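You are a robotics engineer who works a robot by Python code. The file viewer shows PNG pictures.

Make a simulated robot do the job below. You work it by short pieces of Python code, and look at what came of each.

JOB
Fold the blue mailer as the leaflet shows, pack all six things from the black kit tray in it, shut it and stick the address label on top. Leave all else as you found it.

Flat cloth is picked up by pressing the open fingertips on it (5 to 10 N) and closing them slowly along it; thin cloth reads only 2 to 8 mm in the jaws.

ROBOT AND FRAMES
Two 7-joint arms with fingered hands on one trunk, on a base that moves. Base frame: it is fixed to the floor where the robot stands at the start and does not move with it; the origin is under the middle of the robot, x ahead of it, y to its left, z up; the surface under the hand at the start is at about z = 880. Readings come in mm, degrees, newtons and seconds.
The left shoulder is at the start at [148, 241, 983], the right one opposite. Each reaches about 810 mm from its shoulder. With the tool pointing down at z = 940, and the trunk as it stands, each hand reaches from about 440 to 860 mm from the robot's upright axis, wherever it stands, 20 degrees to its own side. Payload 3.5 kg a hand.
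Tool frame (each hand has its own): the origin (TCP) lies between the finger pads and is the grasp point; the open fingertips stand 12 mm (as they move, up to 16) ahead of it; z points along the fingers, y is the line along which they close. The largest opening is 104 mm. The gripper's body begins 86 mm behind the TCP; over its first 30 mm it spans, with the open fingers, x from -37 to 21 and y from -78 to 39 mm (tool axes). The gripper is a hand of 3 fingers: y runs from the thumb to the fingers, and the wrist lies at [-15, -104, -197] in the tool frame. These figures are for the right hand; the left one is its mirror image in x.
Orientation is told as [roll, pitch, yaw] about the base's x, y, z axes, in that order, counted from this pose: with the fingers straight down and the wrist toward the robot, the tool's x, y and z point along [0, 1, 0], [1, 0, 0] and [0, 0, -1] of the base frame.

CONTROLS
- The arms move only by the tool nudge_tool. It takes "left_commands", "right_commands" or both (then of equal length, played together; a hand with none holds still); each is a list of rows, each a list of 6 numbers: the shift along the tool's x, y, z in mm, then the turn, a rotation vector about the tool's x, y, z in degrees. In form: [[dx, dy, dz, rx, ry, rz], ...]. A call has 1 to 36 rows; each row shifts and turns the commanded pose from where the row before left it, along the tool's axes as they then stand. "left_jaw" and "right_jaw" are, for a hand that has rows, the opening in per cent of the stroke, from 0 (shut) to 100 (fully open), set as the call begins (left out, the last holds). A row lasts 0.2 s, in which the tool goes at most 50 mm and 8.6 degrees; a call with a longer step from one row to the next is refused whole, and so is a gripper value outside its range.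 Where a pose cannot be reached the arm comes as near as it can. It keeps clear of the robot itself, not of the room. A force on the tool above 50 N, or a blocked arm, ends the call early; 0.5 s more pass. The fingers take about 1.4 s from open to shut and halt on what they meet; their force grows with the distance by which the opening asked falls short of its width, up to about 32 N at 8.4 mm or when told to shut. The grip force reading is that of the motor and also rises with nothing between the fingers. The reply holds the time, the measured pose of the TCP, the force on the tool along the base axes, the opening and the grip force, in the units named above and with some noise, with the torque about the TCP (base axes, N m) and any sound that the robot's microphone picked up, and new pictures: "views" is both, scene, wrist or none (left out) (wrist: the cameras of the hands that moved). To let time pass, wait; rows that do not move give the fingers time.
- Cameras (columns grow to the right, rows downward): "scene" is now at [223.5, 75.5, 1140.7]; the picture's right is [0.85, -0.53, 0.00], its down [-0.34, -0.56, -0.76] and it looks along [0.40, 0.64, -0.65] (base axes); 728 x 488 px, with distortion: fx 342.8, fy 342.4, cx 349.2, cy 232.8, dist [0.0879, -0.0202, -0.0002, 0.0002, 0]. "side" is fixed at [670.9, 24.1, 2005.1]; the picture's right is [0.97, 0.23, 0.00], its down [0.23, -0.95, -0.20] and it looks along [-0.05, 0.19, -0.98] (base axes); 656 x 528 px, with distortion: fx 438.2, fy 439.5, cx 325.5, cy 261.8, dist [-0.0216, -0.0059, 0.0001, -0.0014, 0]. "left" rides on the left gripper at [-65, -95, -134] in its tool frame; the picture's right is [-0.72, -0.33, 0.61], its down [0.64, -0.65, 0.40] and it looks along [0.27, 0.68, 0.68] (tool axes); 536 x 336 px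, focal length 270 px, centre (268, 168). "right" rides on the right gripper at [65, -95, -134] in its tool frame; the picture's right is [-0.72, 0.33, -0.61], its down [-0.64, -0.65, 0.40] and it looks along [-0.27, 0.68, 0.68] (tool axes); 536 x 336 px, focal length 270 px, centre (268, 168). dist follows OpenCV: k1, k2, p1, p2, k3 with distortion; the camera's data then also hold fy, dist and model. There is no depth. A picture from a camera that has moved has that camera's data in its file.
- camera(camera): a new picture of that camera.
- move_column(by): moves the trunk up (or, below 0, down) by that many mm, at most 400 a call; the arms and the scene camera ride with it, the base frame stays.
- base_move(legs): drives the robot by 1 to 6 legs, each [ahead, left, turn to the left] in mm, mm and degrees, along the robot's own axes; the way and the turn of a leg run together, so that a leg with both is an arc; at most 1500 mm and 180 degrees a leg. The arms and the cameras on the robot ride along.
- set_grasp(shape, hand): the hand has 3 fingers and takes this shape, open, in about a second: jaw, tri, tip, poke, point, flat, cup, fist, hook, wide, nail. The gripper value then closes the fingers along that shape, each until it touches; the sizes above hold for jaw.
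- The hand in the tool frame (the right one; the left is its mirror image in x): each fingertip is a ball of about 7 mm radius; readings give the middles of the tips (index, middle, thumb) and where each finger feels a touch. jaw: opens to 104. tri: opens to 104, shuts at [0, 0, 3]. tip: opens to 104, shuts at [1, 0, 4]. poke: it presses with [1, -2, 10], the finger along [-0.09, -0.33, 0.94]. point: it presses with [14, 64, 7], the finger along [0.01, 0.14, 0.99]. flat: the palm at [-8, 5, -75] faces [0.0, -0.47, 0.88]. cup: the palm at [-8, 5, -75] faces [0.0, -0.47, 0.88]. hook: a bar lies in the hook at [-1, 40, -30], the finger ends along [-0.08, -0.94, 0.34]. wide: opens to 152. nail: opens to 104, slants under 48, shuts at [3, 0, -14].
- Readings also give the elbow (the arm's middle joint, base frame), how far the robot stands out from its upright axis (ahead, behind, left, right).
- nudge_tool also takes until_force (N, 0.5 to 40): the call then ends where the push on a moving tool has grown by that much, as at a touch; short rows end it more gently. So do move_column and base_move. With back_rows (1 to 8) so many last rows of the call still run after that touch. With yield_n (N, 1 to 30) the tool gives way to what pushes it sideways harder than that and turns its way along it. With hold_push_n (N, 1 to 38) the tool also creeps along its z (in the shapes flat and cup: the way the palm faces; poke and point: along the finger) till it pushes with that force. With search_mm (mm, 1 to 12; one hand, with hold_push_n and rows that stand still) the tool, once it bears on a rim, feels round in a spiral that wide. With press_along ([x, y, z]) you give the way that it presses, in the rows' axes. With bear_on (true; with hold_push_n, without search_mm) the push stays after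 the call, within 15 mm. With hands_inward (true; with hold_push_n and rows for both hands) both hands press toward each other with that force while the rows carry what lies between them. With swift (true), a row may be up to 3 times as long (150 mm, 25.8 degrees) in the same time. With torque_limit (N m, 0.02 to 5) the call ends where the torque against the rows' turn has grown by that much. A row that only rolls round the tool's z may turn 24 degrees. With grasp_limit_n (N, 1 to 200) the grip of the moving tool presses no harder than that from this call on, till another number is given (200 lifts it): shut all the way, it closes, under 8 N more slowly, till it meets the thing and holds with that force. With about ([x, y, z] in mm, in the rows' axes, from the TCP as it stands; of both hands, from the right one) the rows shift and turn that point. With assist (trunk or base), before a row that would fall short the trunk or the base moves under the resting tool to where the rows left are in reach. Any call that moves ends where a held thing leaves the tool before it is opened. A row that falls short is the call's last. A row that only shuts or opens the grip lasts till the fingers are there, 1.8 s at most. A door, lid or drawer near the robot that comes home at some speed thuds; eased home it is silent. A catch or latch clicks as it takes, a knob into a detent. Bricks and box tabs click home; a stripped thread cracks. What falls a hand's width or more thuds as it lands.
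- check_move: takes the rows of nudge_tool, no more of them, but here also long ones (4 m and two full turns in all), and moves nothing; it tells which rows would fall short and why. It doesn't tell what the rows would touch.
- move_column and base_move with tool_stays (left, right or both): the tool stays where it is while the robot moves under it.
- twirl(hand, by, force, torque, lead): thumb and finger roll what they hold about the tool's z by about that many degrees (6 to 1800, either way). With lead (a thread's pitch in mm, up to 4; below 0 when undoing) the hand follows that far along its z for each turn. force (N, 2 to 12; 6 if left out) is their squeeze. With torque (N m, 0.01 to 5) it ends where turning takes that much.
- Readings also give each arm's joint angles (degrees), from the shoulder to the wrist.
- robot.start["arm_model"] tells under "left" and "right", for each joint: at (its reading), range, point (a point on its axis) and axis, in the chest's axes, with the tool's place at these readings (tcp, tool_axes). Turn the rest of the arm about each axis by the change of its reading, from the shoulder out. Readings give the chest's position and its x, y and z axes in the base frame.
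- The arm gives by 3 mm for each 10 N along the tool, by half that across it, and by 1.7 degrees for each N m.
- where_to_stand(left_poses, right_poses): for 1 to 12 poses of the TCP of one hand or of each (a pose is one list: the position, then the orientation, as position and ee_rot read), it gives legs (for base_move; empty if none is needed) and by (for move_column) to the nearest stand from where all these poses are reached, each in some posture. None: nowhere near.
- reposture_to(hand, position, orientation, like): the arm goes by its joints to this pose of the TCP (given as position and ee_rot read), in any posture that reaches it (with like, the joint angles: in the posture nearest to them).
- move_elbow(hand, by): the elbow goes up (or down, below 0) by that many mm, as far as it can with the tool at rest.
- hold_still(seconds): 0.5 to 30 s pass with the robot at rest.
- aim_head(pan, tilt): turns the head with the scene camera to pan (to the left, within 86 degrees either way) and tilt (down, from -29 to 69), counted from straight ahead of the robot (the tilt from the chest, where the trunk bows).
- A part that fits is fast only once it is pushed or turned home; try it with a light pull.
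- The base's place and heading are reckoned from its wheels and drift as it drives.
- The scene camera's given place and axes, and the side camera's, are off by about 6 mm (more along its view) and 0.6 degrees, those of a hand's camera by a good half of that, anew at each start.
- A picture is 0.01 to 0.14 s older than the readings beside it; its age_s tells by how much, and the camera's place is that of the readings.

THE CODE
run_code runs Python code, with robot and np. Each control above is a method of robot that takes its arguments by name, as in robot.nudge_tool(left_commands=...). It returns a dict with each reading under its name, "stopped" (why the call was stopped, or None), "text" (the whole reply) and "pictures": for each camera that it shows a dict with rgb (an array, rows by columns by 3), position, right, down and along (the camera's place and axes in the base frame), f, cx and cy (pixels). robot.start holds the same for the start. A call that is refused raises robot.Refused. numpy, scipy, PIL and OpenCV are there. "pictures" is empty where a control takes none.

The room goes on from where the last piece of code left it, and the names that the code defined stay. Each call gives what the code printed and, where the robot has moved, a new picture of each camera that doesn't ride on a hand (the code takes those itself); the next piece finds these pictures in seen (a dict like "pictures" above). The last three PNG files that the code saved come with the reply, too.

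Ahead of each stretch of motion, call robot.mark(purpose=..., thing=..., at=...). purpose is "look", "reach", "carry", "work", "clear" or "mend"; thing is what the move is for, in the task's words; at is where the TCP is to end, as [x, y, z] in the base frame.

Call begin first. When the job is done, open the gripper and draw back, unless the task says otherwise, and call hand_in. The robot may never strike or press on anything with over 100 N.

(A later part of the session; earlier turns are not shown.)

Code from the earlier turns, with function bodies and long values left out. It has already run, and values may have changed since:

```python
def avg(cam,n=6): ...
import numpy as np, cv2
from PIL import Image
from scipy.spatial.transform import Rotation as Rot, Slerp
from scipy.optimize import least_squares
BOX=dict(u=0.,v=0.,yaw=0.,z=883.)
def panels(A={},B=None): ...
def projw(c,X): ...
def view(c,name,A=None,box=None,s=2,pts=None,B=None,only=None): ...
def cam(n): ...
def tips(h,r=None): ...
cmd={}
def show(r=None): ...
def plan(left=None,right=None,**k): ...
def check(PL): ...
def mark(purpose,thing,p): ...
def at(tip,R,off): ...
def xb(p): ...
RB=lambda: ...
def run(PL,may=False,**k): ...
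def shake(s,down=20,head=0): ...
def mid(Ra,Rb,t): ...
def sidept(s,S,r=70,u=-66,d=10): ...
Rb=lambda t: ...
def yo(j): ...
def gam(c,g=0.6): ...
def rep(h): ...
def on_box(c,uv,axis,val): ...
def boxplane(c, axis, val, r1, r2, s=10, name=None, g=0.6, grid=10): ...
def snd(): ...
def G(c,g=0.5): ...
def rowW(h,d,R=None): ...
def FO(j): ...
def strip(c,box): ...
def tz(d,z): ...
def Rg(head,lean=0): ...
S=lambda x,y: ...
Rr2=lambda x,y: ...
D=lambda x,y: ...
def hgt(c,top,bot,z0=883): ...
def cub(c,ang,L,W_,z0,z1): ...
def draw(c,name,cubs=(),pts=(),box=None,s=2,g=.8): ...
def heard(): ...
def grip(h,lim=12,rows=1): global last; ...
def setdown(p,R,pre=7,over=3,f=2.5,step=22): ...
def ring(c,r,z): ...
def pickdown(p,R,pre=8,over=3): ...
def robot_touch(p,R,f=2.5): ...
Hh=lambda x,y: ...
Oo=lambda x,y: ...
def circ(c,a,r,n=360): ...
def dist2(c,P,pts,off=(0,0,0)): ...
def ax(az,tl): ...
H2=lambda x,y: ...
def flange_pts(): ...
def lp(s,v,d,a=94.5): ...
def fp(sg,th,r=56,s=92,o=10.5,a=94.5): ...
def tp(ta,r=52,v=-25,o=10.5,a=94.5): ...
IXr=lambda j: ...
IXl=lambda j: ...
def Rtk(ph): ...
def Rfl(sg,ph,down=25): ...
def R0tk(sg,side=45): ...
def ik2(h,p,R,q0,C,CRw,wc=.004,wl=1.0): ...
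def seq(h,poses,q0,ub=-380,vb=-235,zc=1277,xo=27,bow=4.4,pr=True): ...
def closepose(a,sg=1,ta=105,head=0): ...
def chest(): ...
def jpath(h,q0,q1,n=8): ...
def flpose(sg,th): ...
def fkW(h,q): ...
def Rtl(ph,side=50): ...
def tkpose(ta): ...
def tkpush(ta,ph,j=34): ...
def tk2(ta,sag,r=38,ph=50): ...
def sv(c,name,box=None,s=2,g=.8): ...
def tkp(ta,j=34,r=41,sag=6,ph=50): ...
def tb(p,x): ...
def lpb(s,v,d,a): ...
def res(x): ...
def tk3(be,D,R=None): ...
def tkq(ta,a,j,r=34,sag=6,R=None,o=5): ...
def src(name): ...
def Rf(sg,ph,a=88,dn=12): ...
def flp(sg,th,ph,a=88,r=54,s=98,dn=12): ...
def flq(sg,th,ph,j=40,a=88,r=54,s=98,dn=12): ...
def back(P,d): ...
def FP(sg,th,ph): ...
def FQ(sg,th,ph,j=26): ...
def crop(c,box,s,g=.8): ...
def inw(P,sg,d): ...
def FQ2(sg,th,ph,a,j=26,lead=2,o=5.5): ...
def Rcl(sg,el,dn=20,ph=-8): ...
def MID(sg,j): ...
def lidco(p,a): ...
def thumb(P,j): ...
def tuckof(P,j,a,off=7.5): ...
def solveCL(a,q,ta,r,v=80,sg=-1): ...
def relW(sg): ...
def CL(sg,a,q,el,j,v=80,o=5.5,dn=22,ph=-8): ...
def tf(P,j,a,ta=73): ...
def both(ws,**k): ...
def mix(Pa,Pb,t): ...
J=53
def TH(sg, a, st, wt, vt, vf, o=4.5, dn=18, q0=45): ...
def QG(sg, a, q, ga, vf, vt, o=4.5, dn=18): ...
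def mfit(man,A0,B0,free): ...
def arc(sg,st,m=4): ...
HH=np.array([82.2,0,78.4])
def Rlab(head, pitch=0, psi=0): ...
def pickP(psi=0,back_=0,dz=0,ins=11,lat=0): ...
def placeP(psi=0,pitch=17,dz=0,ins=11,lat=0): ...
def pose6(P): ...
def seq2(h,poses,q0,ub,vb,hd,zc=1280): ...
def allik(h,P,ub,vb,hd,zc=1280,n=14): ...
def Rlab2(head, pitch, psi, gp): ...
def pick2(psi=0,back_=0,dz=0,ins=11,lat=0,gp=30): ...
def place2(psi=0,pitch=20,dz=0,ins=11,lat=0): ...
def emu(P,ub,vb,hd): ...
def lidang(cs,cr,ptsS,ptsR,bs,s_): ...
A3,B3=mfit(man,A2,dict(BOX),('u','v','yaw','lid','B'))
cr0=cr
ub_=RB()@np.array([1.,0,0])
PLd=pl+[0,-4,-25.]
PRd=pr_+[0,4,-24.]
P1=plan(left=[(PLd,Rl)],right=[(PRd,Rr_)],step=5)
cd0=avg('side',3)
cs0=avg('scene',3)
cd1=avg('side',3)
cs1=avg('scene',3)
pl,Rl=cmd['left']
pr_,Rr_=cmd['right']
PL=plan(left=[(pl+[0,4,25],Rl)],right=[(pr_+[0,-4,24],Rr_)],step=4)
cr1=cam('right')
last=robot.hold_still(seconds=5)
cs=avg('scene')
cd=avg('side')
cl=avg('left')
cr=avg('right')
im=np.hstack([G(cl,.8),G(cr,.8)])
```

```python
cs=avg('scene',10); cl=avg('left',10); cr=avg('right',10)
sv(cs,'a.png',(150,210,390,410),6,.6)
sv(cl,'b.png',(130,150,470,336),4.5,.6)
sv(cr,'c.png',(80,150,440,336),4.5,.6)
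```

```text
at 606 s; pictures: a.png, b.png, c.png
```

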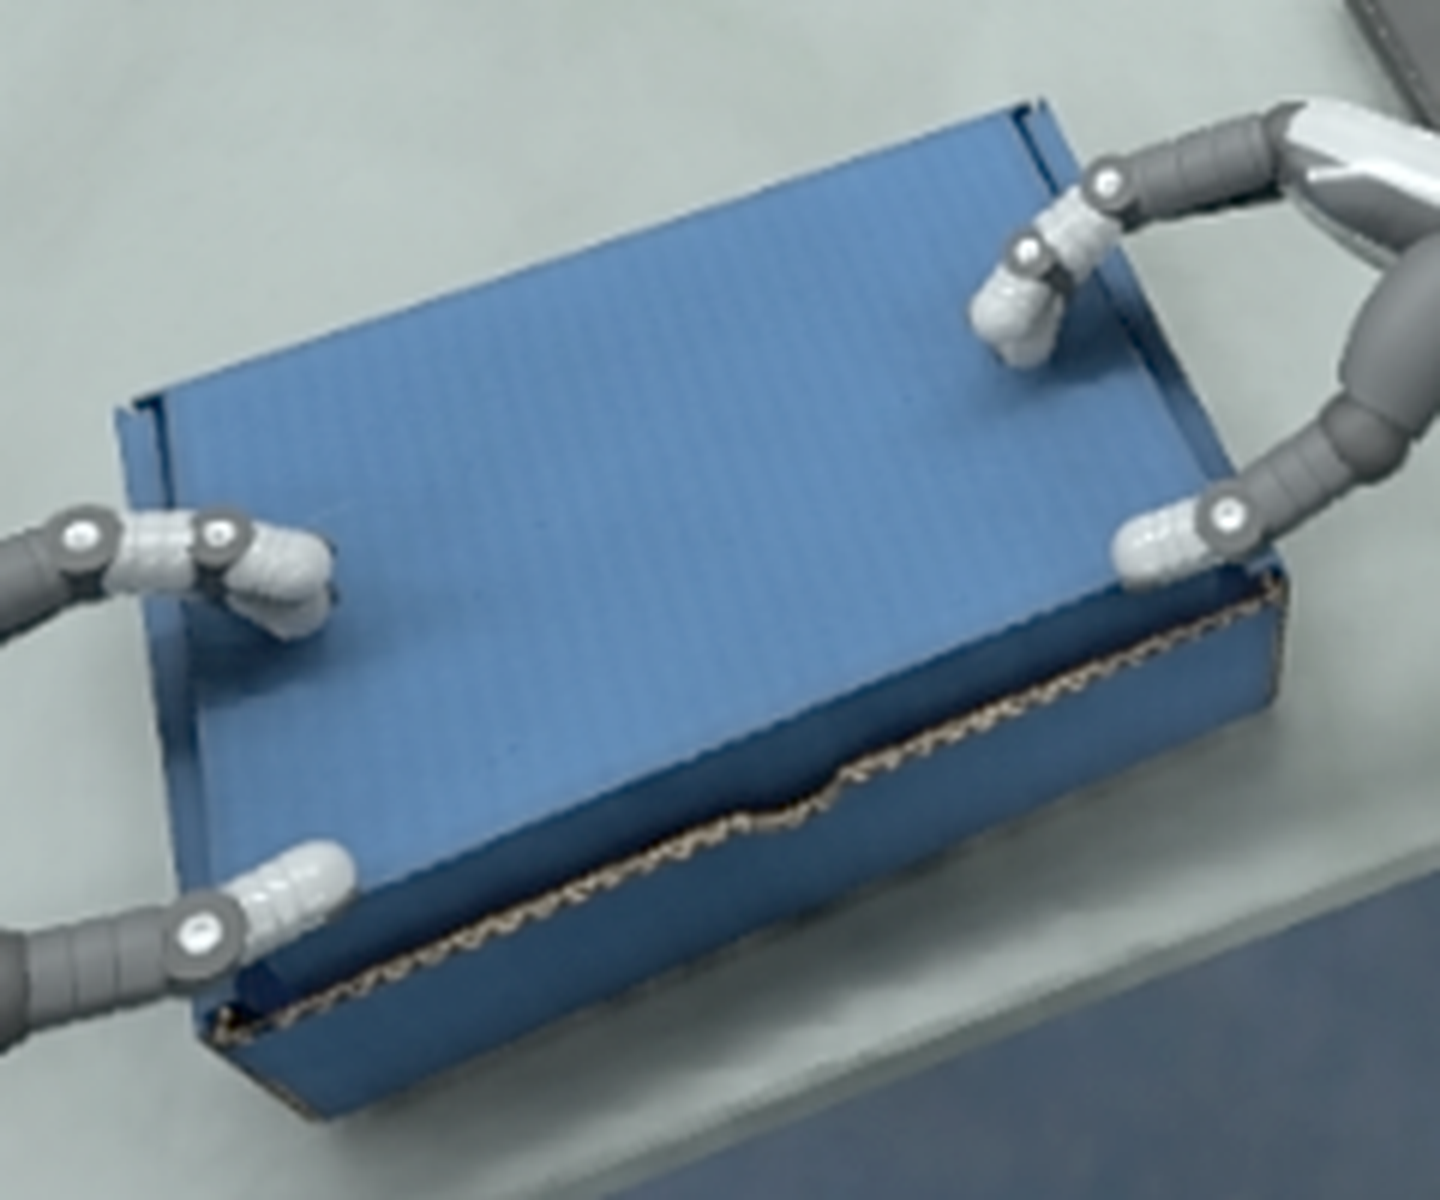

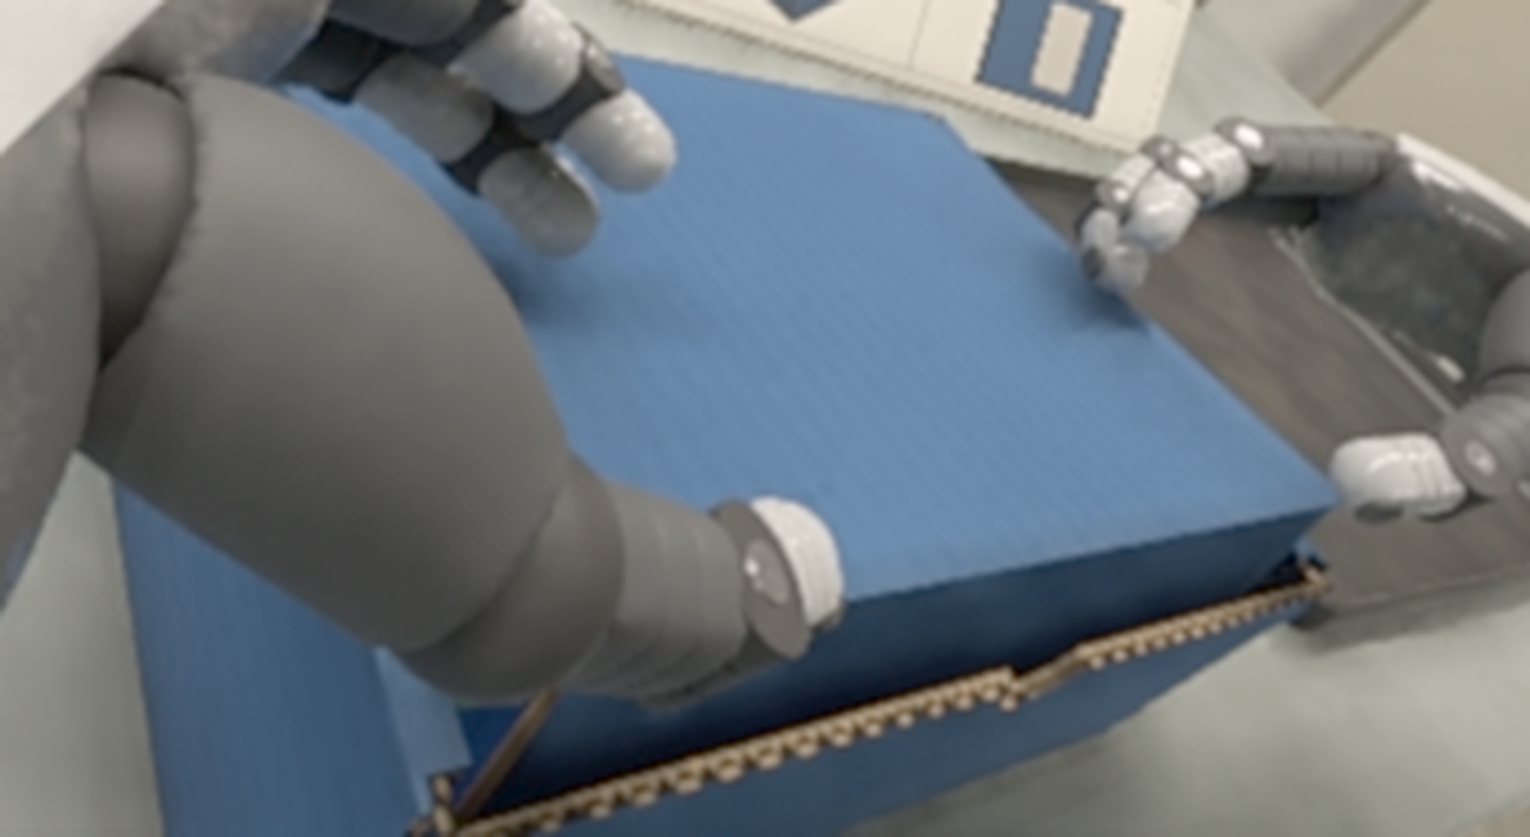

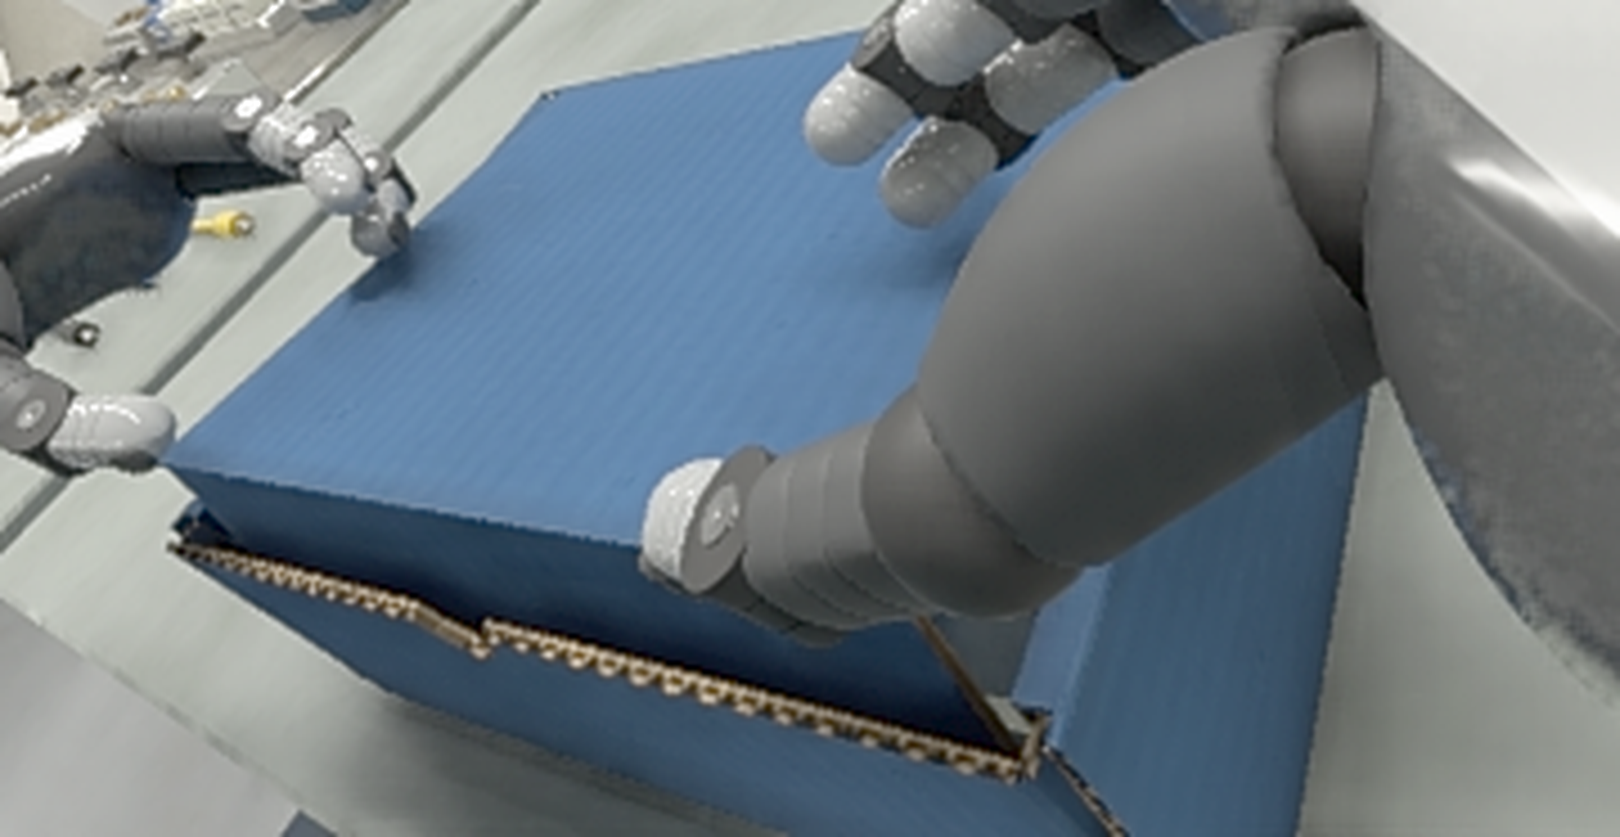

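```python
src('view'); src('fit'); print(A3,B3,BOX,HH)
cd=avg('side',12)
sv(cd,'a.png',(180,215,305,360),9,.6)
sv(cs,'b.png',(160,262,210,302),22,.6)
sv(cs,'c.png',(300,215,350,255),22,.6)
```

```text
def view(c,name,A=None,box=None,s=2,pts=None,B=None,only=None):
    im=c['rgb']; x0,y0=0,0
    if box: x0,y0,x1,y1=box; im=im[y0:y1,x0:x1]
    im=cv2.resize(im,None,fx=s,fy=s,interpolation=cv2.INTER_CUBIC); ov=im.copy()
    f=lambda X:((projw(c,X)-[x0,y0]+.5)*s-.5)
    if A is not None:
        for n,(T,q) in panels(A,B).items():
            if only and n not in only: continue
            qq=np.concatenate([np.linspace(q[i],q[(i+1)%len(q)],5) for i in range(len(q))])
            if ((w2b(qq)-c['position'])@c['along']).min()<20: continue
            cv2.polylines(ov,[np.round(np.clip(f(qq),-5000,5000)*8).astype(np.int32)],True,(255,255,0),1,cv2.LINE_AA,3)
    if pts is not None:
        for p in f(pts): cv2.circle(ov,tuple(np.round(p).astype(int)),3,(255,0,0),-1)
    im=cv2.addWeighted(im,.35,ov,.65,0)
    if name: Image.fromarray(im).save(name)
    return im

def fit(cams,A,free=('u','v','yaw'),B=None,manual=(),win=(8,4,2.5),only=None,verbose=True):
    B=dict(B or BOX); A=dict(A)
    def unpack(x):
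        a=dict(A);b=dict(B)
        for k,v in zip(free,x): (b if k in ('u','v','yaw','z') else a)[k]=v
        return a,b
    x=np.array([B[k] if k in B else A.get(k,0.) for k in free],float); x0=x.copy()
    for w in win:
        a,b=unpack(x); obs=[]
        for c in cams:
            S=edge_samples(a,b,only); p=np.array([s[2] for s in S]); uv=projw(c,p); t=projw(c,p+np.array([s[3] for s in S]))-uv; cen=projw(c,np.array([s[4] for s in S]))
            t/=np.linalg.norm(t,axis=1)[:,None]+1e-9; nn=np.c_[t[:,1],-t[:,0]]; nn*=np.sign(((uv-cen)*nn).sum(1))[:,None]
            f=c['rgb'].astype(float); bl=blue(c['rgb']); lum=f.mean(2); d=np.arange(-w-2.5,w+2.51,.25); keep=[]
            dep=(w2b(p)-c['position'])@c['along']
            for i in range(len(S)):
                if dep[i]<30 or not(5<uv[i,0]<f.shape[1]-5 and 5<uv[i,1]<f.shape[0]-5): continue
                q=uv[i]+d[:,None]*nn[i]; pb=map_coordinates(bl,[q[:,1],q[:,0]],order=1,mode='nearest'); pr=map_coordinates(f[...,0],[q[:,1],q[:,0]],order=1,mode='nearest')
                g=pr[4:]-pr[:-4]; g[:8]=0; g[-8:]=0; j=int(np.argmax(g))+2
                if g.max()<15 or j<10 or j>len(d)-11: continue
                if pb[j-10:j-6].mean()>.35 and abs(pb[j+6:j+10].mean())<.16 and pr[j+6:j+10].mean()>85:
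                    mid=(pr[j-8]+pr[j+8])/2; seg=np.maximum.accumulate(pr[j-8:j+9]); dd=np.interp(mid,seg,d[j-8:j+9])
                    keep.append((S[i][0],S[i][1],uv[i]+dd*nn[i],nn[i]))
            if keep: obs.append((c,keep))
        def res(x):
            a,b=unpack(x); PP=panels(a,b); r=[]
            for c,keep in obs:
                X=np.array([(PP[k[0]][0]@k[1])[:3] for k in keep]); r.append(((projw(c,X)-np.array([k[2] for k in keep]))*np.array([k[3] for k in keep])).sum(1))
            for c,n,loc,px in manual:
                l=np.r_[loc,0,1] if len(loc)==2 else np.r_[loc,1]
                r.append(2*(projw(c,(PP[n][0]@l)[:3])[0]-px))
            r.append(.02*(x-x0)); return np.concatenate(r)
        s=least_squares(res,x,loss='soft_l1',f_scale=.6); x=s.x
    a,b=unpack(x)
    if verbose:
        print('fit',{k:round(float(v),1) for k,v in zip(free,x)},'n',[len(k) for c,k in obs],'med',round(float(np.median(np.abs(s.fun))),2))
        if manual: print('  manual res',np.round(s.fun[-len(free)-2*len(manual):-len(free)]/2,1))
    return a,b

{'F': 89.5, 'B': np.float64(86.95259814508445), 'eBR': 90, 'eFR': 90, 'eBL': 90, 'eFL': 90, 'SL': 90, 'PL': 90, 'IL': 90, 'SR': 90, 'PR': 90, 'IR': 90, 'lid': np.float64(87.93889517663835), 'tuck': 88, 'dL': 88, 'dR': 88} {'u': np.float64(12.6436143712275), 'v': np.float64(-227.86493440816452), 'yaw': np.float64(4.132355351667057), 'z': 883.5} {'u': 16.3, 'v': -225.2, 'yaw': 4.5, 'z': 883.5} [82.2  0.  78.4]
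at 606 s; pictures: a.png, b.png, c.png
```

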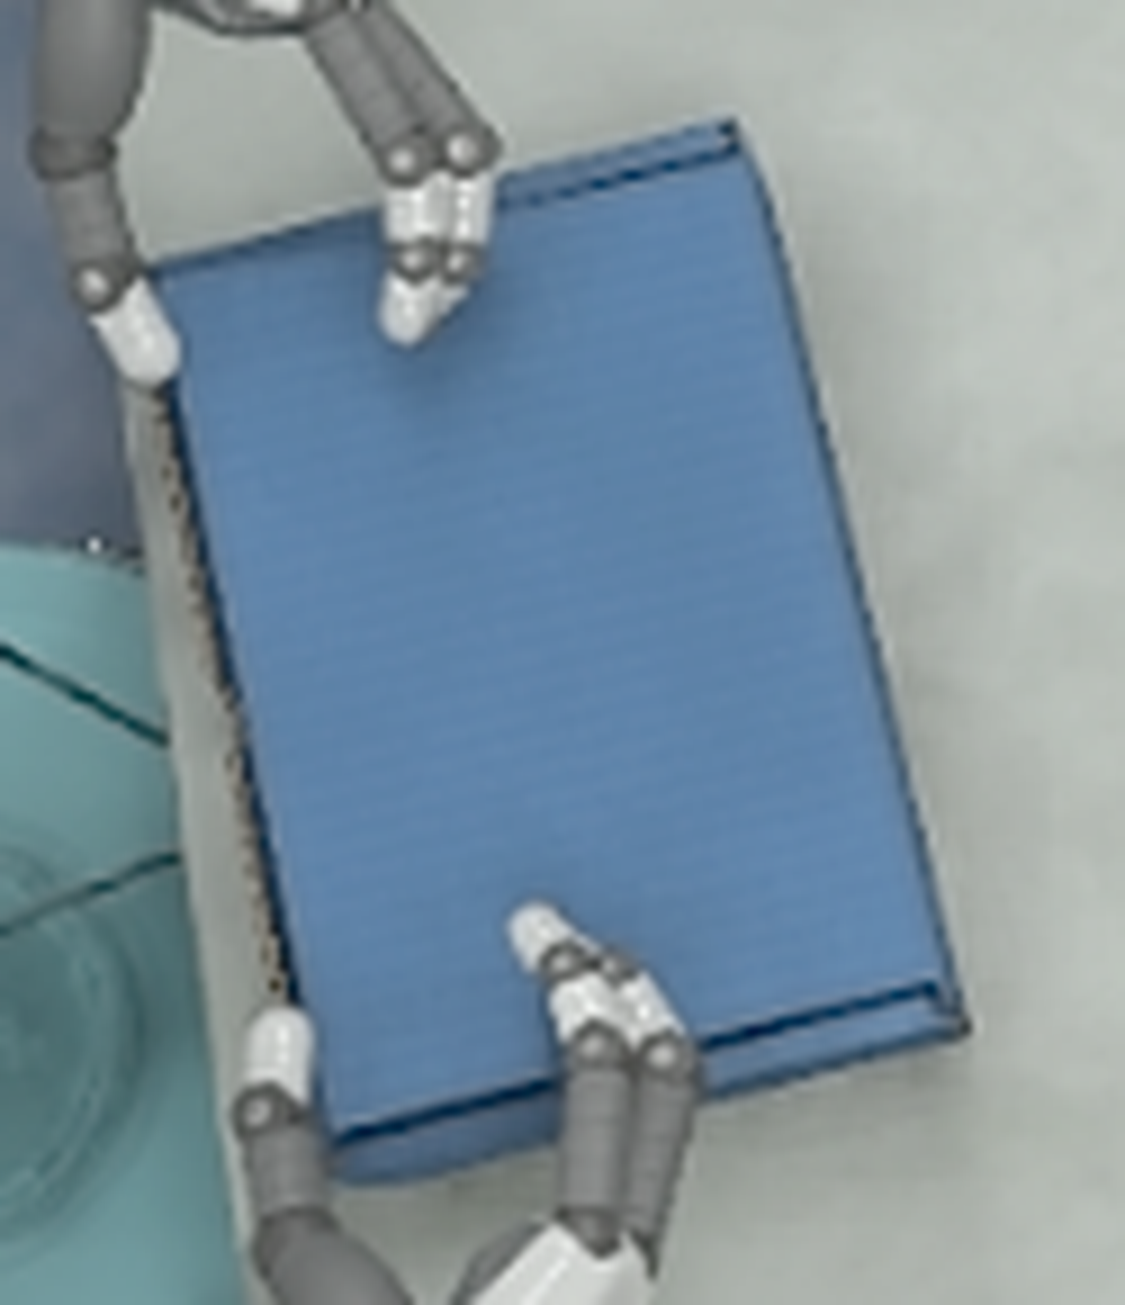

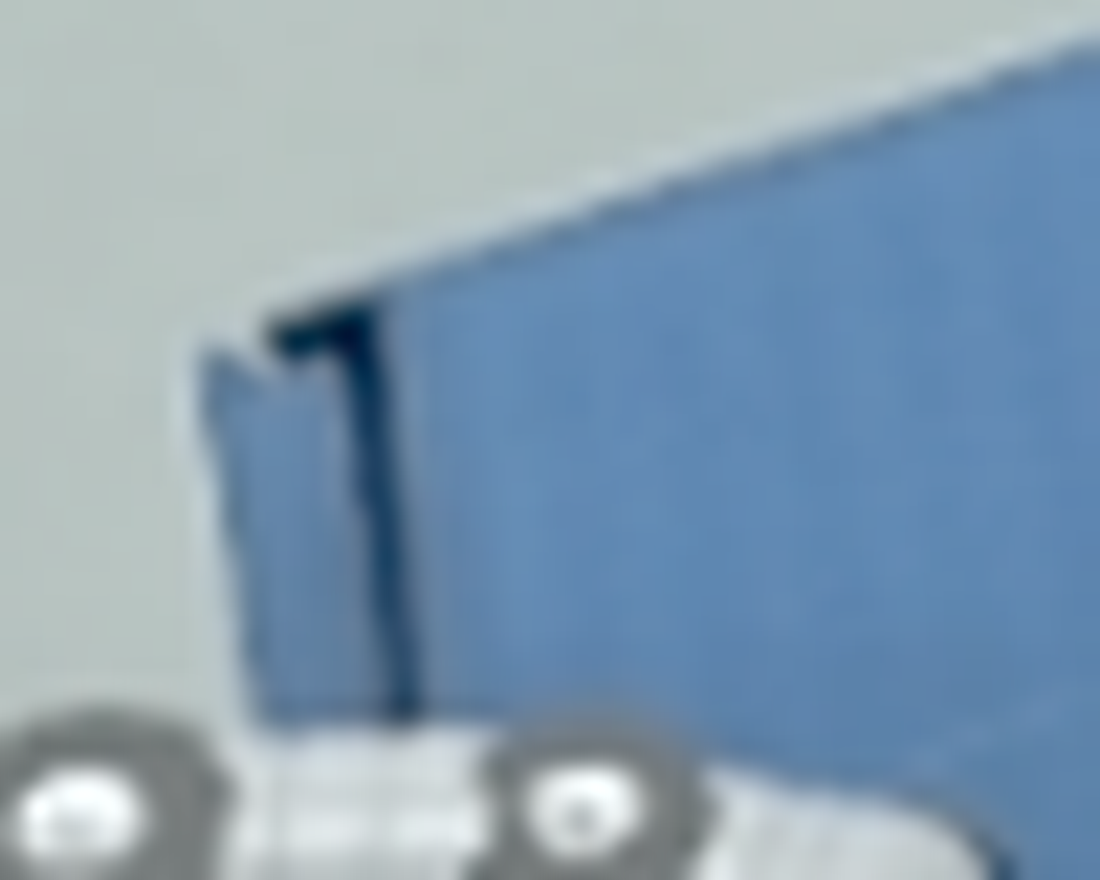

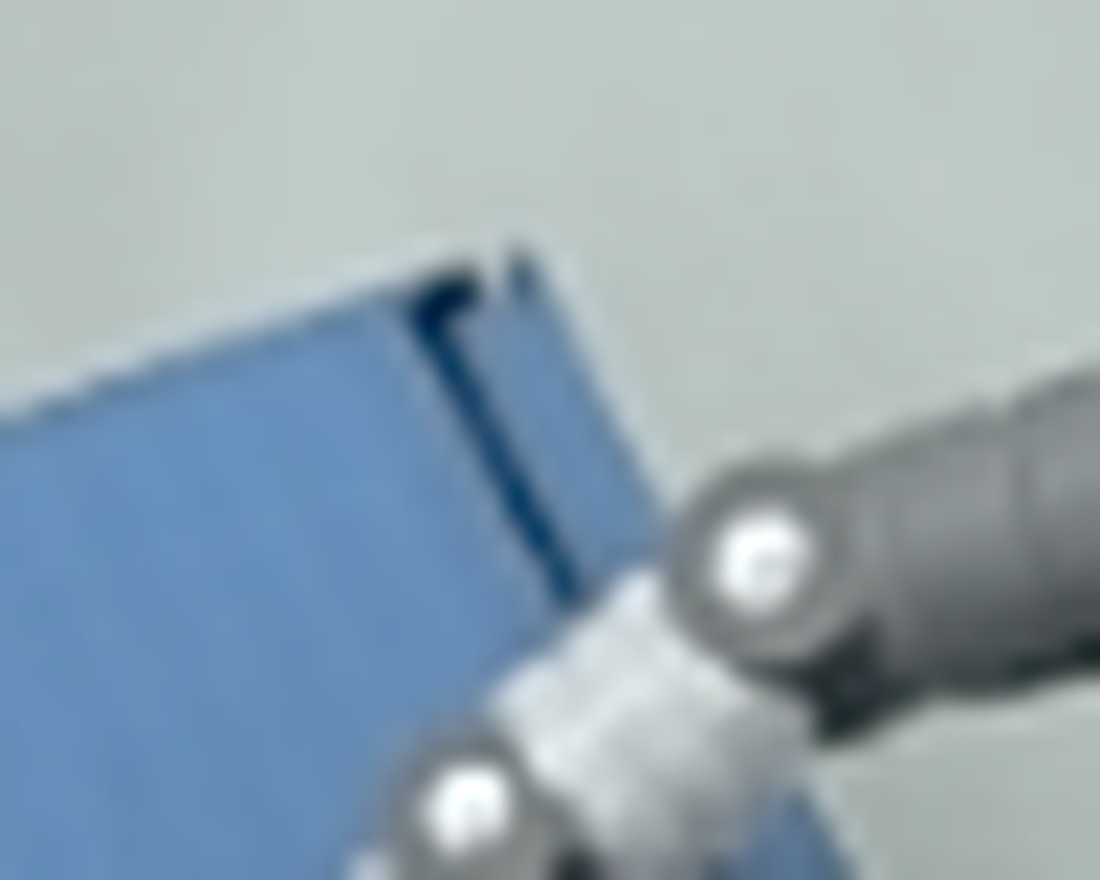

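```python
man=[(cs,'SL',(81,203),(168.8,277.2)),(cs,'SR',(81,-203),(322.9,225.6)),(cs,'F',(-159.5,122),(185.3,382.8)),(cs,'F',(-159.5,-122),(363.7,308.7)),(cs,'F',(-81,122),(203.2,395.8)),(cs,'F',(-81,-122),(361.5,327)),
(cl,'lid',(318,-114),(426.2,261.3)),(cl,'F',(-159.5,-122),(423.9,278.4)),(cl,'F',(-159.5,122),(228.4,333.9)),
(cr,'lid',(318,114),(116.8,252.2)),(cr,'F',(-159.5,122),(117.3,270.6)),(cr,'F',(-159.5,-122),(307.3,321.7))]
A4=dict(A3); A4.update(B=89.5,F=87,lid=84,tuck=93)
A5,B5=mfit(man,A4,BOX,['u','v','yaw','F','lid'])
A6,B6=mfit(man[6:],A5,B5,['u','v','yaw','z','lid'])
A7,B7=mfit(man[:6],A5,B5,['u','v','yaw','z','F'])
T=np.vstack([tips('left'),tips('right')])
view(cs,'a.png',A5,(150,210,390,410),5,pts=T,B=B5,only=['lid','F','SL','SR','tuck'])
view(cl,'b.png',A5,(130,130,470,336),4,pts=T,B=B5,only=['lid','F','SL','SR','tuck'])
view(cr,'c.png',A5,(80,130,440,336),4,pts=T,B=B5,only=['lid','F','SL','SR','tuck']);
```

```text
{'u': 17.2, 'v': -226.3, 'yaw': 4.1, 'F': 86.1, 'lid': 84.6} [  2.1   0.2   0.6   1.2   1.6   0.3  -0.6   0.2   3.1  -1.2  -1.3   0.2
  -3.3  -4.2  -1.7  -4.5  -0.6 -12.5  -2.7   3.1  -2.4   1.3  -0.2   4.1]
{'u': 16.5, 'v': -228.7, 'yaw': 3.2, 'z': 882.7, 'lid': 84.4} [ -1.1  -1.9   0.1  -1.8  -0.5 -14.5  -1.3   2.3  -0.6   0.8   0.2  11. ]
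{'u': 14.2, 'v': -225.9, 'yaw': 4.2, 'z': 890.2, 'F': 86.7} [ 0.  -0.3  0.7  0.  -0.6  0.7 -0.2 -0.7  1.5 -0.1 -0.7  0.2]
at 606 s; pictures: a.png, b.png, c.png
```

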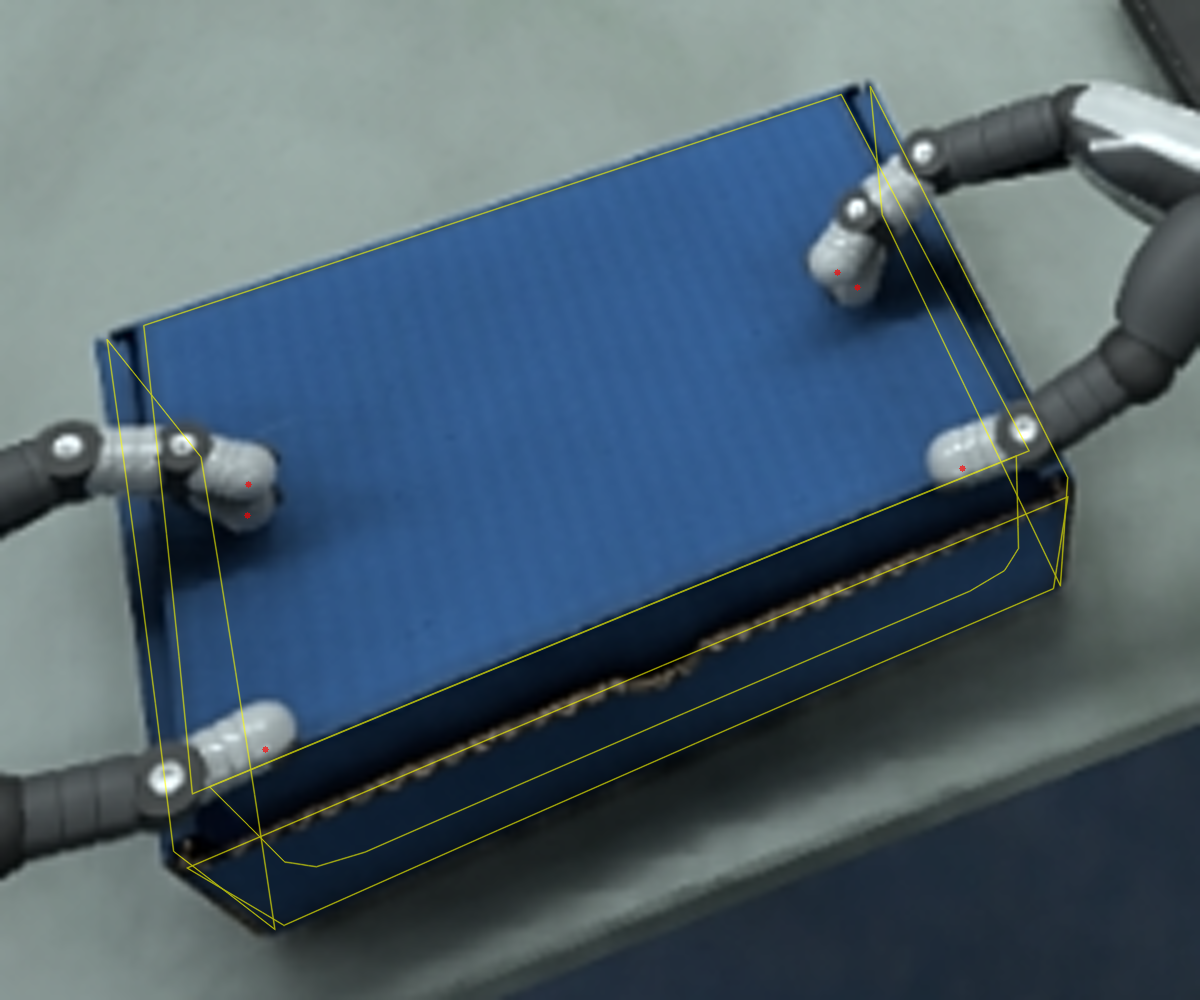

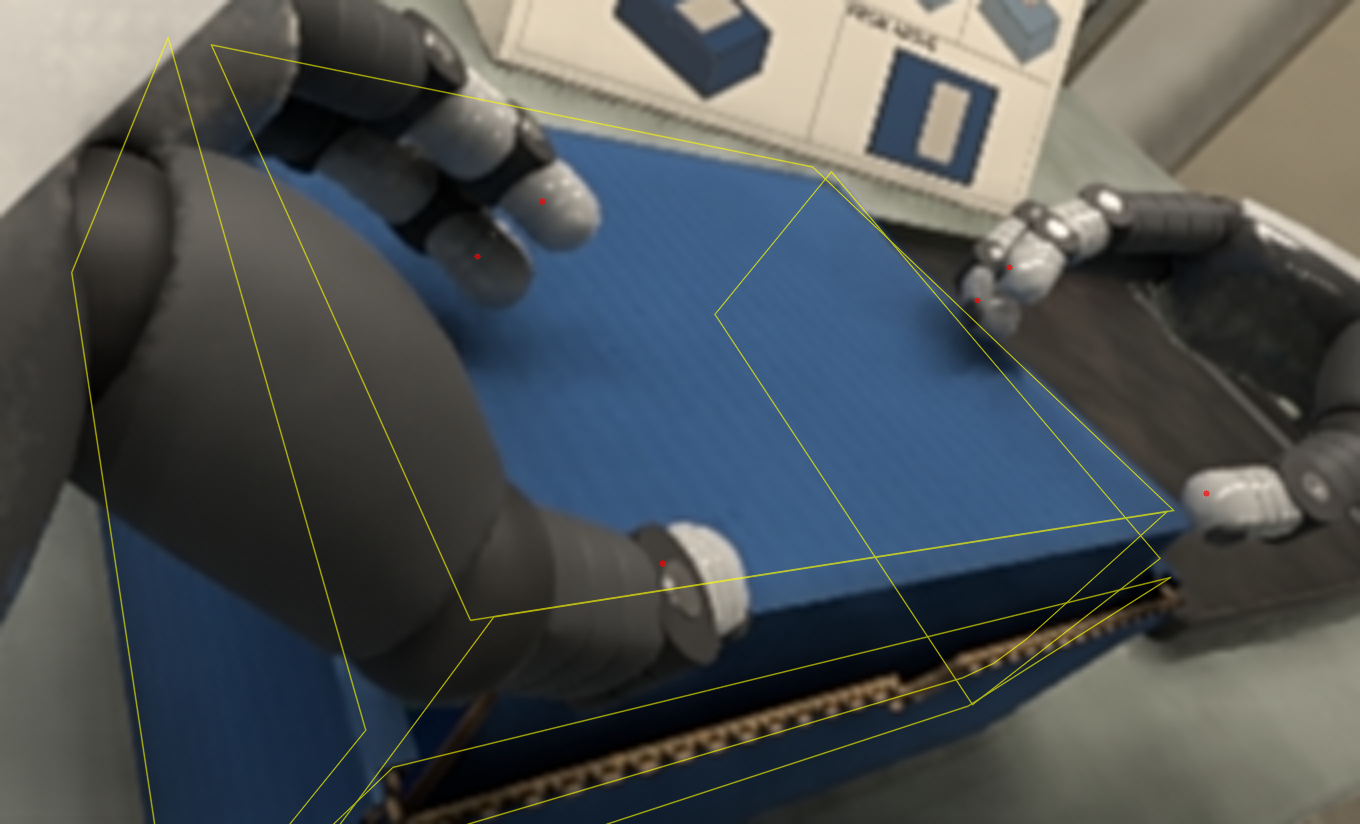

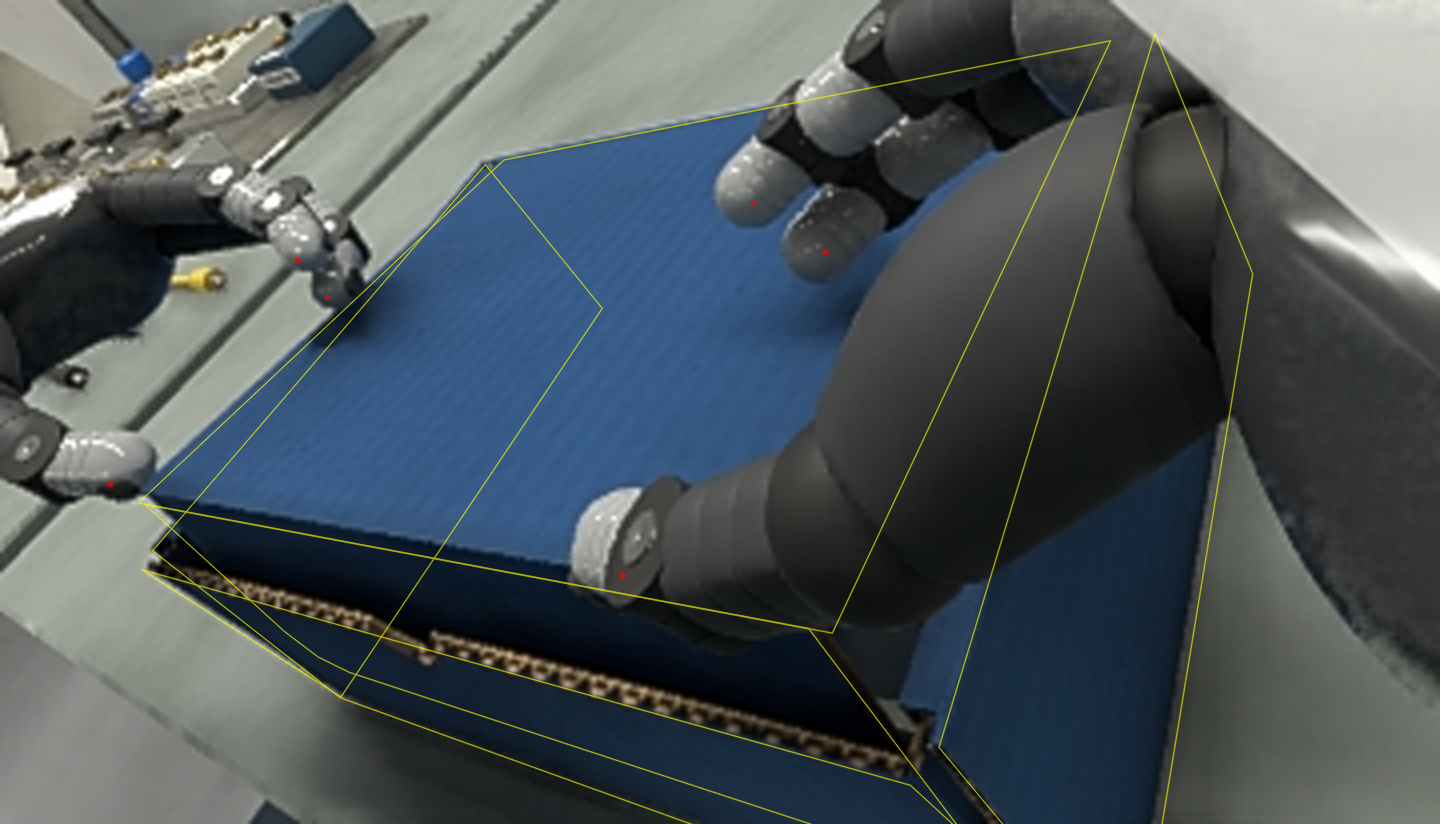

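```python
def uz(X,Y,x0,y0,s): return (x0+(X+.5)/s-.5,y0+(Y+.5)/s-.5)
tipobs={'s':[uz(*p,150,210,5) for p in [(252,463),(250,508),(272,725),(833,262),(853,287),(950,455)]],
'l':[uz(*p,130,130,4) for p in [(565,215),(498,275),(700,590),(1032,280),(1003,318),(1210,495)]],
'r':[uz(*p,80,130,4) for p in [(298,242),(333,290),(128,458),(747,195),(815,248),(615,550)]]}
def adj(c,x):
    d=dict(c); M=np.stack([c['right'],c['down'],c['along']],1); d['position']=np.array(c['position'])+M@x[:3]; M2=M@Rot.from_rotvec(np.radians(x[3:])).as_matrix()
    d['right'],d['down'],d['along']=M2.T; return d
C3={'s':cs,'l':cl,'r':cr}; key=lambda c:[k for k in C3 if C3[k] is c][0]
def f(x):
    cc={k:adj(C3[k],x[6+6*i:12+6*i]) for i,k in enumerate('slr')}
    a=dict(A5,F=x[3],lid=x[4]); b=dict(u=x[0],v=x[1],yaw=x[2],z=x[5]); PP=panels(a,b); o=[]
    for c,n_,loc,q_ in man: o+=list((projw(cc[key(c)],(PP[n_][0]@np.r_[loc,0,1])[:3])[0]-q_)/(.7 if c is cs else 1.5))
    for k in 'slr': o+=list(((projw(cc[k],T)-np.array(tipobs[k]))/(.8 if k=='s' else 2)).ravel())
    o+=list(x[6:12]/[5,5,6,.6,.6,.6])+list(x[12:]/([3,3,3,.4,.4,.4]*2))+[(x[5]-883.5)/1.5]
    return np.array(o)
s_=least_squares(f,np.r_[17,-226,4,86,84.6,883.5,np.zeros(18)],loss='soft_l1'); print(s_.x.round(1)); print(s_.fun.round(1))
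CADJ={k:s_.x[6+6*i:12+6*i] for i,k in enumerate(['scene','left','right'])}
```

```text
[ 1.620e+01 -2.239e+02  4.300e+00  8.600e+01  8.420e+01  8.813e+02
 -1.700e+00  6.000e+00  1.500e+00  3.000e-01  1.000e-01 -1.000e-01
 -3.400e+00 -2.800e+00  1.400e+00  0.000e+00 -1.000e-01 -0.000e+00
  7.000e-01  9.000e-01 -2.600e+00 -3.000e-01 -2.000e-01 -1.000e-01]
[ 0.9 -0.1 -0.3  1.3  0.2  0.3 -1.8 -0.5  2.4 -1.4 -2.9  0.1 -0.1  0.
  0.4  0.3  1.  -0.1 -0.8  0.5 -0.1 -0.3 -2.  -0.2 -1.   2.  -0.9 -1.4
 -2.   2.6  1.6 -0.3  1.5 -2.6  3.7  0.4 -0.4  0.3 -0.2 -0.4 -1.4 -0.3
 -0.8 -0.2 -1.3 -0.9  1.9  1.5  0.8  0.9  0.1 -0.4 -0.9  1.4  0.9 -0.4
  1.3 -0.9  1.1  0.5 -0.3  1.2  0.2  0.5  0.1 -0.2 -1.1 -0.9  0.5  0.
 -0.2 -0.   0.2  0.3 -0.9 -0.8 -0.6 -0.1 -1.4]
at 606 s; pictures: none, as the robot has not moved
```

```python
BOX.update(u=16.3,v=-224.5,yaw=4.3,z=882.5); HH[:]=[81.7,0,78.4]
def TS(sg,a,s,r,vt,el,dn=16,ph=-8):
    R=Rcl(sg,el,dn,ph); return at(lp(s,sg*vt,r,a),R,[0,-yo(J)-.8,2.5])
print(J,[ (xb(tips(h)[2]).round(1),lidco(tips(h)[2],6.3).round(1)) for h in ('left','right')], last['left_fingertips'],last['right_fingertips'])
W1={h:[TS(sg,6.3,150,-16,128,12),TS(sg,6.3,144,4,133,22),TS(sg,6.3,144,4,125,22)] for h,sg in (('left',1),('right',-1))}
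PL=plan(left=W1['left'],right=W1['right'],step=16,rstep=5,blend=8); check(PL)
W2={h:[TS(sg,a,144,4,119,22+(a-6.3)/48*20) for a in np.linspace(6.3,54,9)] for h,sg in (('left',1),('right',-1))}
check(plan(left=W1['left']+W2['left'],right=W1['right']+W2['right'],step=16,rstep=5))
for h in W1: print(h,[lidco(thumb(P,J),6.3).round(0).tolist() for P in PL[h]])
```

```text
53 [(array([-79.2,  90.6, 112.3]), array([  5.2,  90.6, -16.1])), (array([-81.2, -92.7, 113.5]), array([  7.3, -92.7, -17.1]))] [[-6.3, 33.9, 4.1], [10.4, 34.1, 3.9], [0.2, -35.3, 3.2]] [[5.8, 33.6, 4.9], [-11.2, 35.3, 3.8], [0.3, -36.9, 3.3]]
check(6 rows): every row is in reach
check(16 rows): every row is in reach
left [[3.0, 100.0, -17.0], [-3.0, 114.0, -16.0], [-8.0, 127.0, -14.0], [-11.0, 131.0, -6.0], [-14.0, 131.0, 3.0], [-14.0, 125.0, 4.0]]
right [[3.0, -101.0, -17.0], [-3.0, -116.0, -16.0], [-9.0, -127.0, -14.0], [-12.0, -131.0, -5.0], [-14.0, -131.0, 3.0], [-14.0, -125.0, 4.0]]
at 606 s; pictures: scene, side
```

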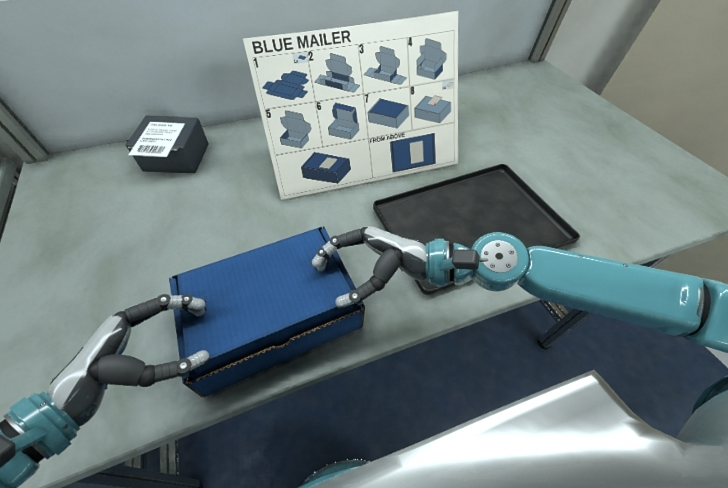

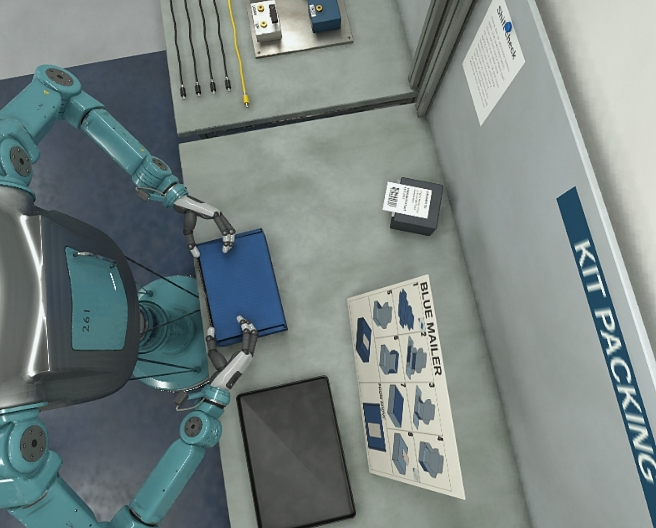

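```python
mark('mend','lid of the mailer (its tuck is over-folded and does not hold)',W1['left'][-1][0])
run(PL)
for h in W1: print(h,lidco(tips(h)[2],6.3).round(1))
cs=avg('scene',6); cl=avg('left',6); cr=avg('right',6)
sv(cs,'a.png',(140,210,410,410),5,.6)
sv(cl,'b.png',(130,100,536,336),3.5,.6)
sv(cr,'c.png',(0,100,406,336),3.5,.6)
```

```text
t 608.0 stopped: None
  l [ -21.  -102.7  986.9] rpy [-73.6 -21.8  -4. ] F [-0.8  0.2 -0.7] w 54.0 g 0.1 q [2, 58, -40, 111, 9, 24, 93] tips [[8, -110, 1004], [15, -106, 989], [-54, -103, 973]]
  r [  -4.  -349.9  985.5] rpy [ 73.5 -21.7  12.3] F [-0.2 -1.4 -0.2] w 56.1 g 0.0 q [-3, 36, -15, 104, 128, -42, -34] tips [[24, -337, 1002], [32, -341, 988], [-38, -354, 971]]
  > right_touch: [-, -, [2.0, -40.4, 12.1]]
  > left joints allow a turn about the tool's z of: [360.0, -220.0]
  > right joints allow a turn about the tool's z of: [30.0, -150.0]
left [-15.8 125.9   3.8]
right [ -12.8 -125.     5.7]
at 613 s; pictures: scene, side, a.png, b.png, c.png
```

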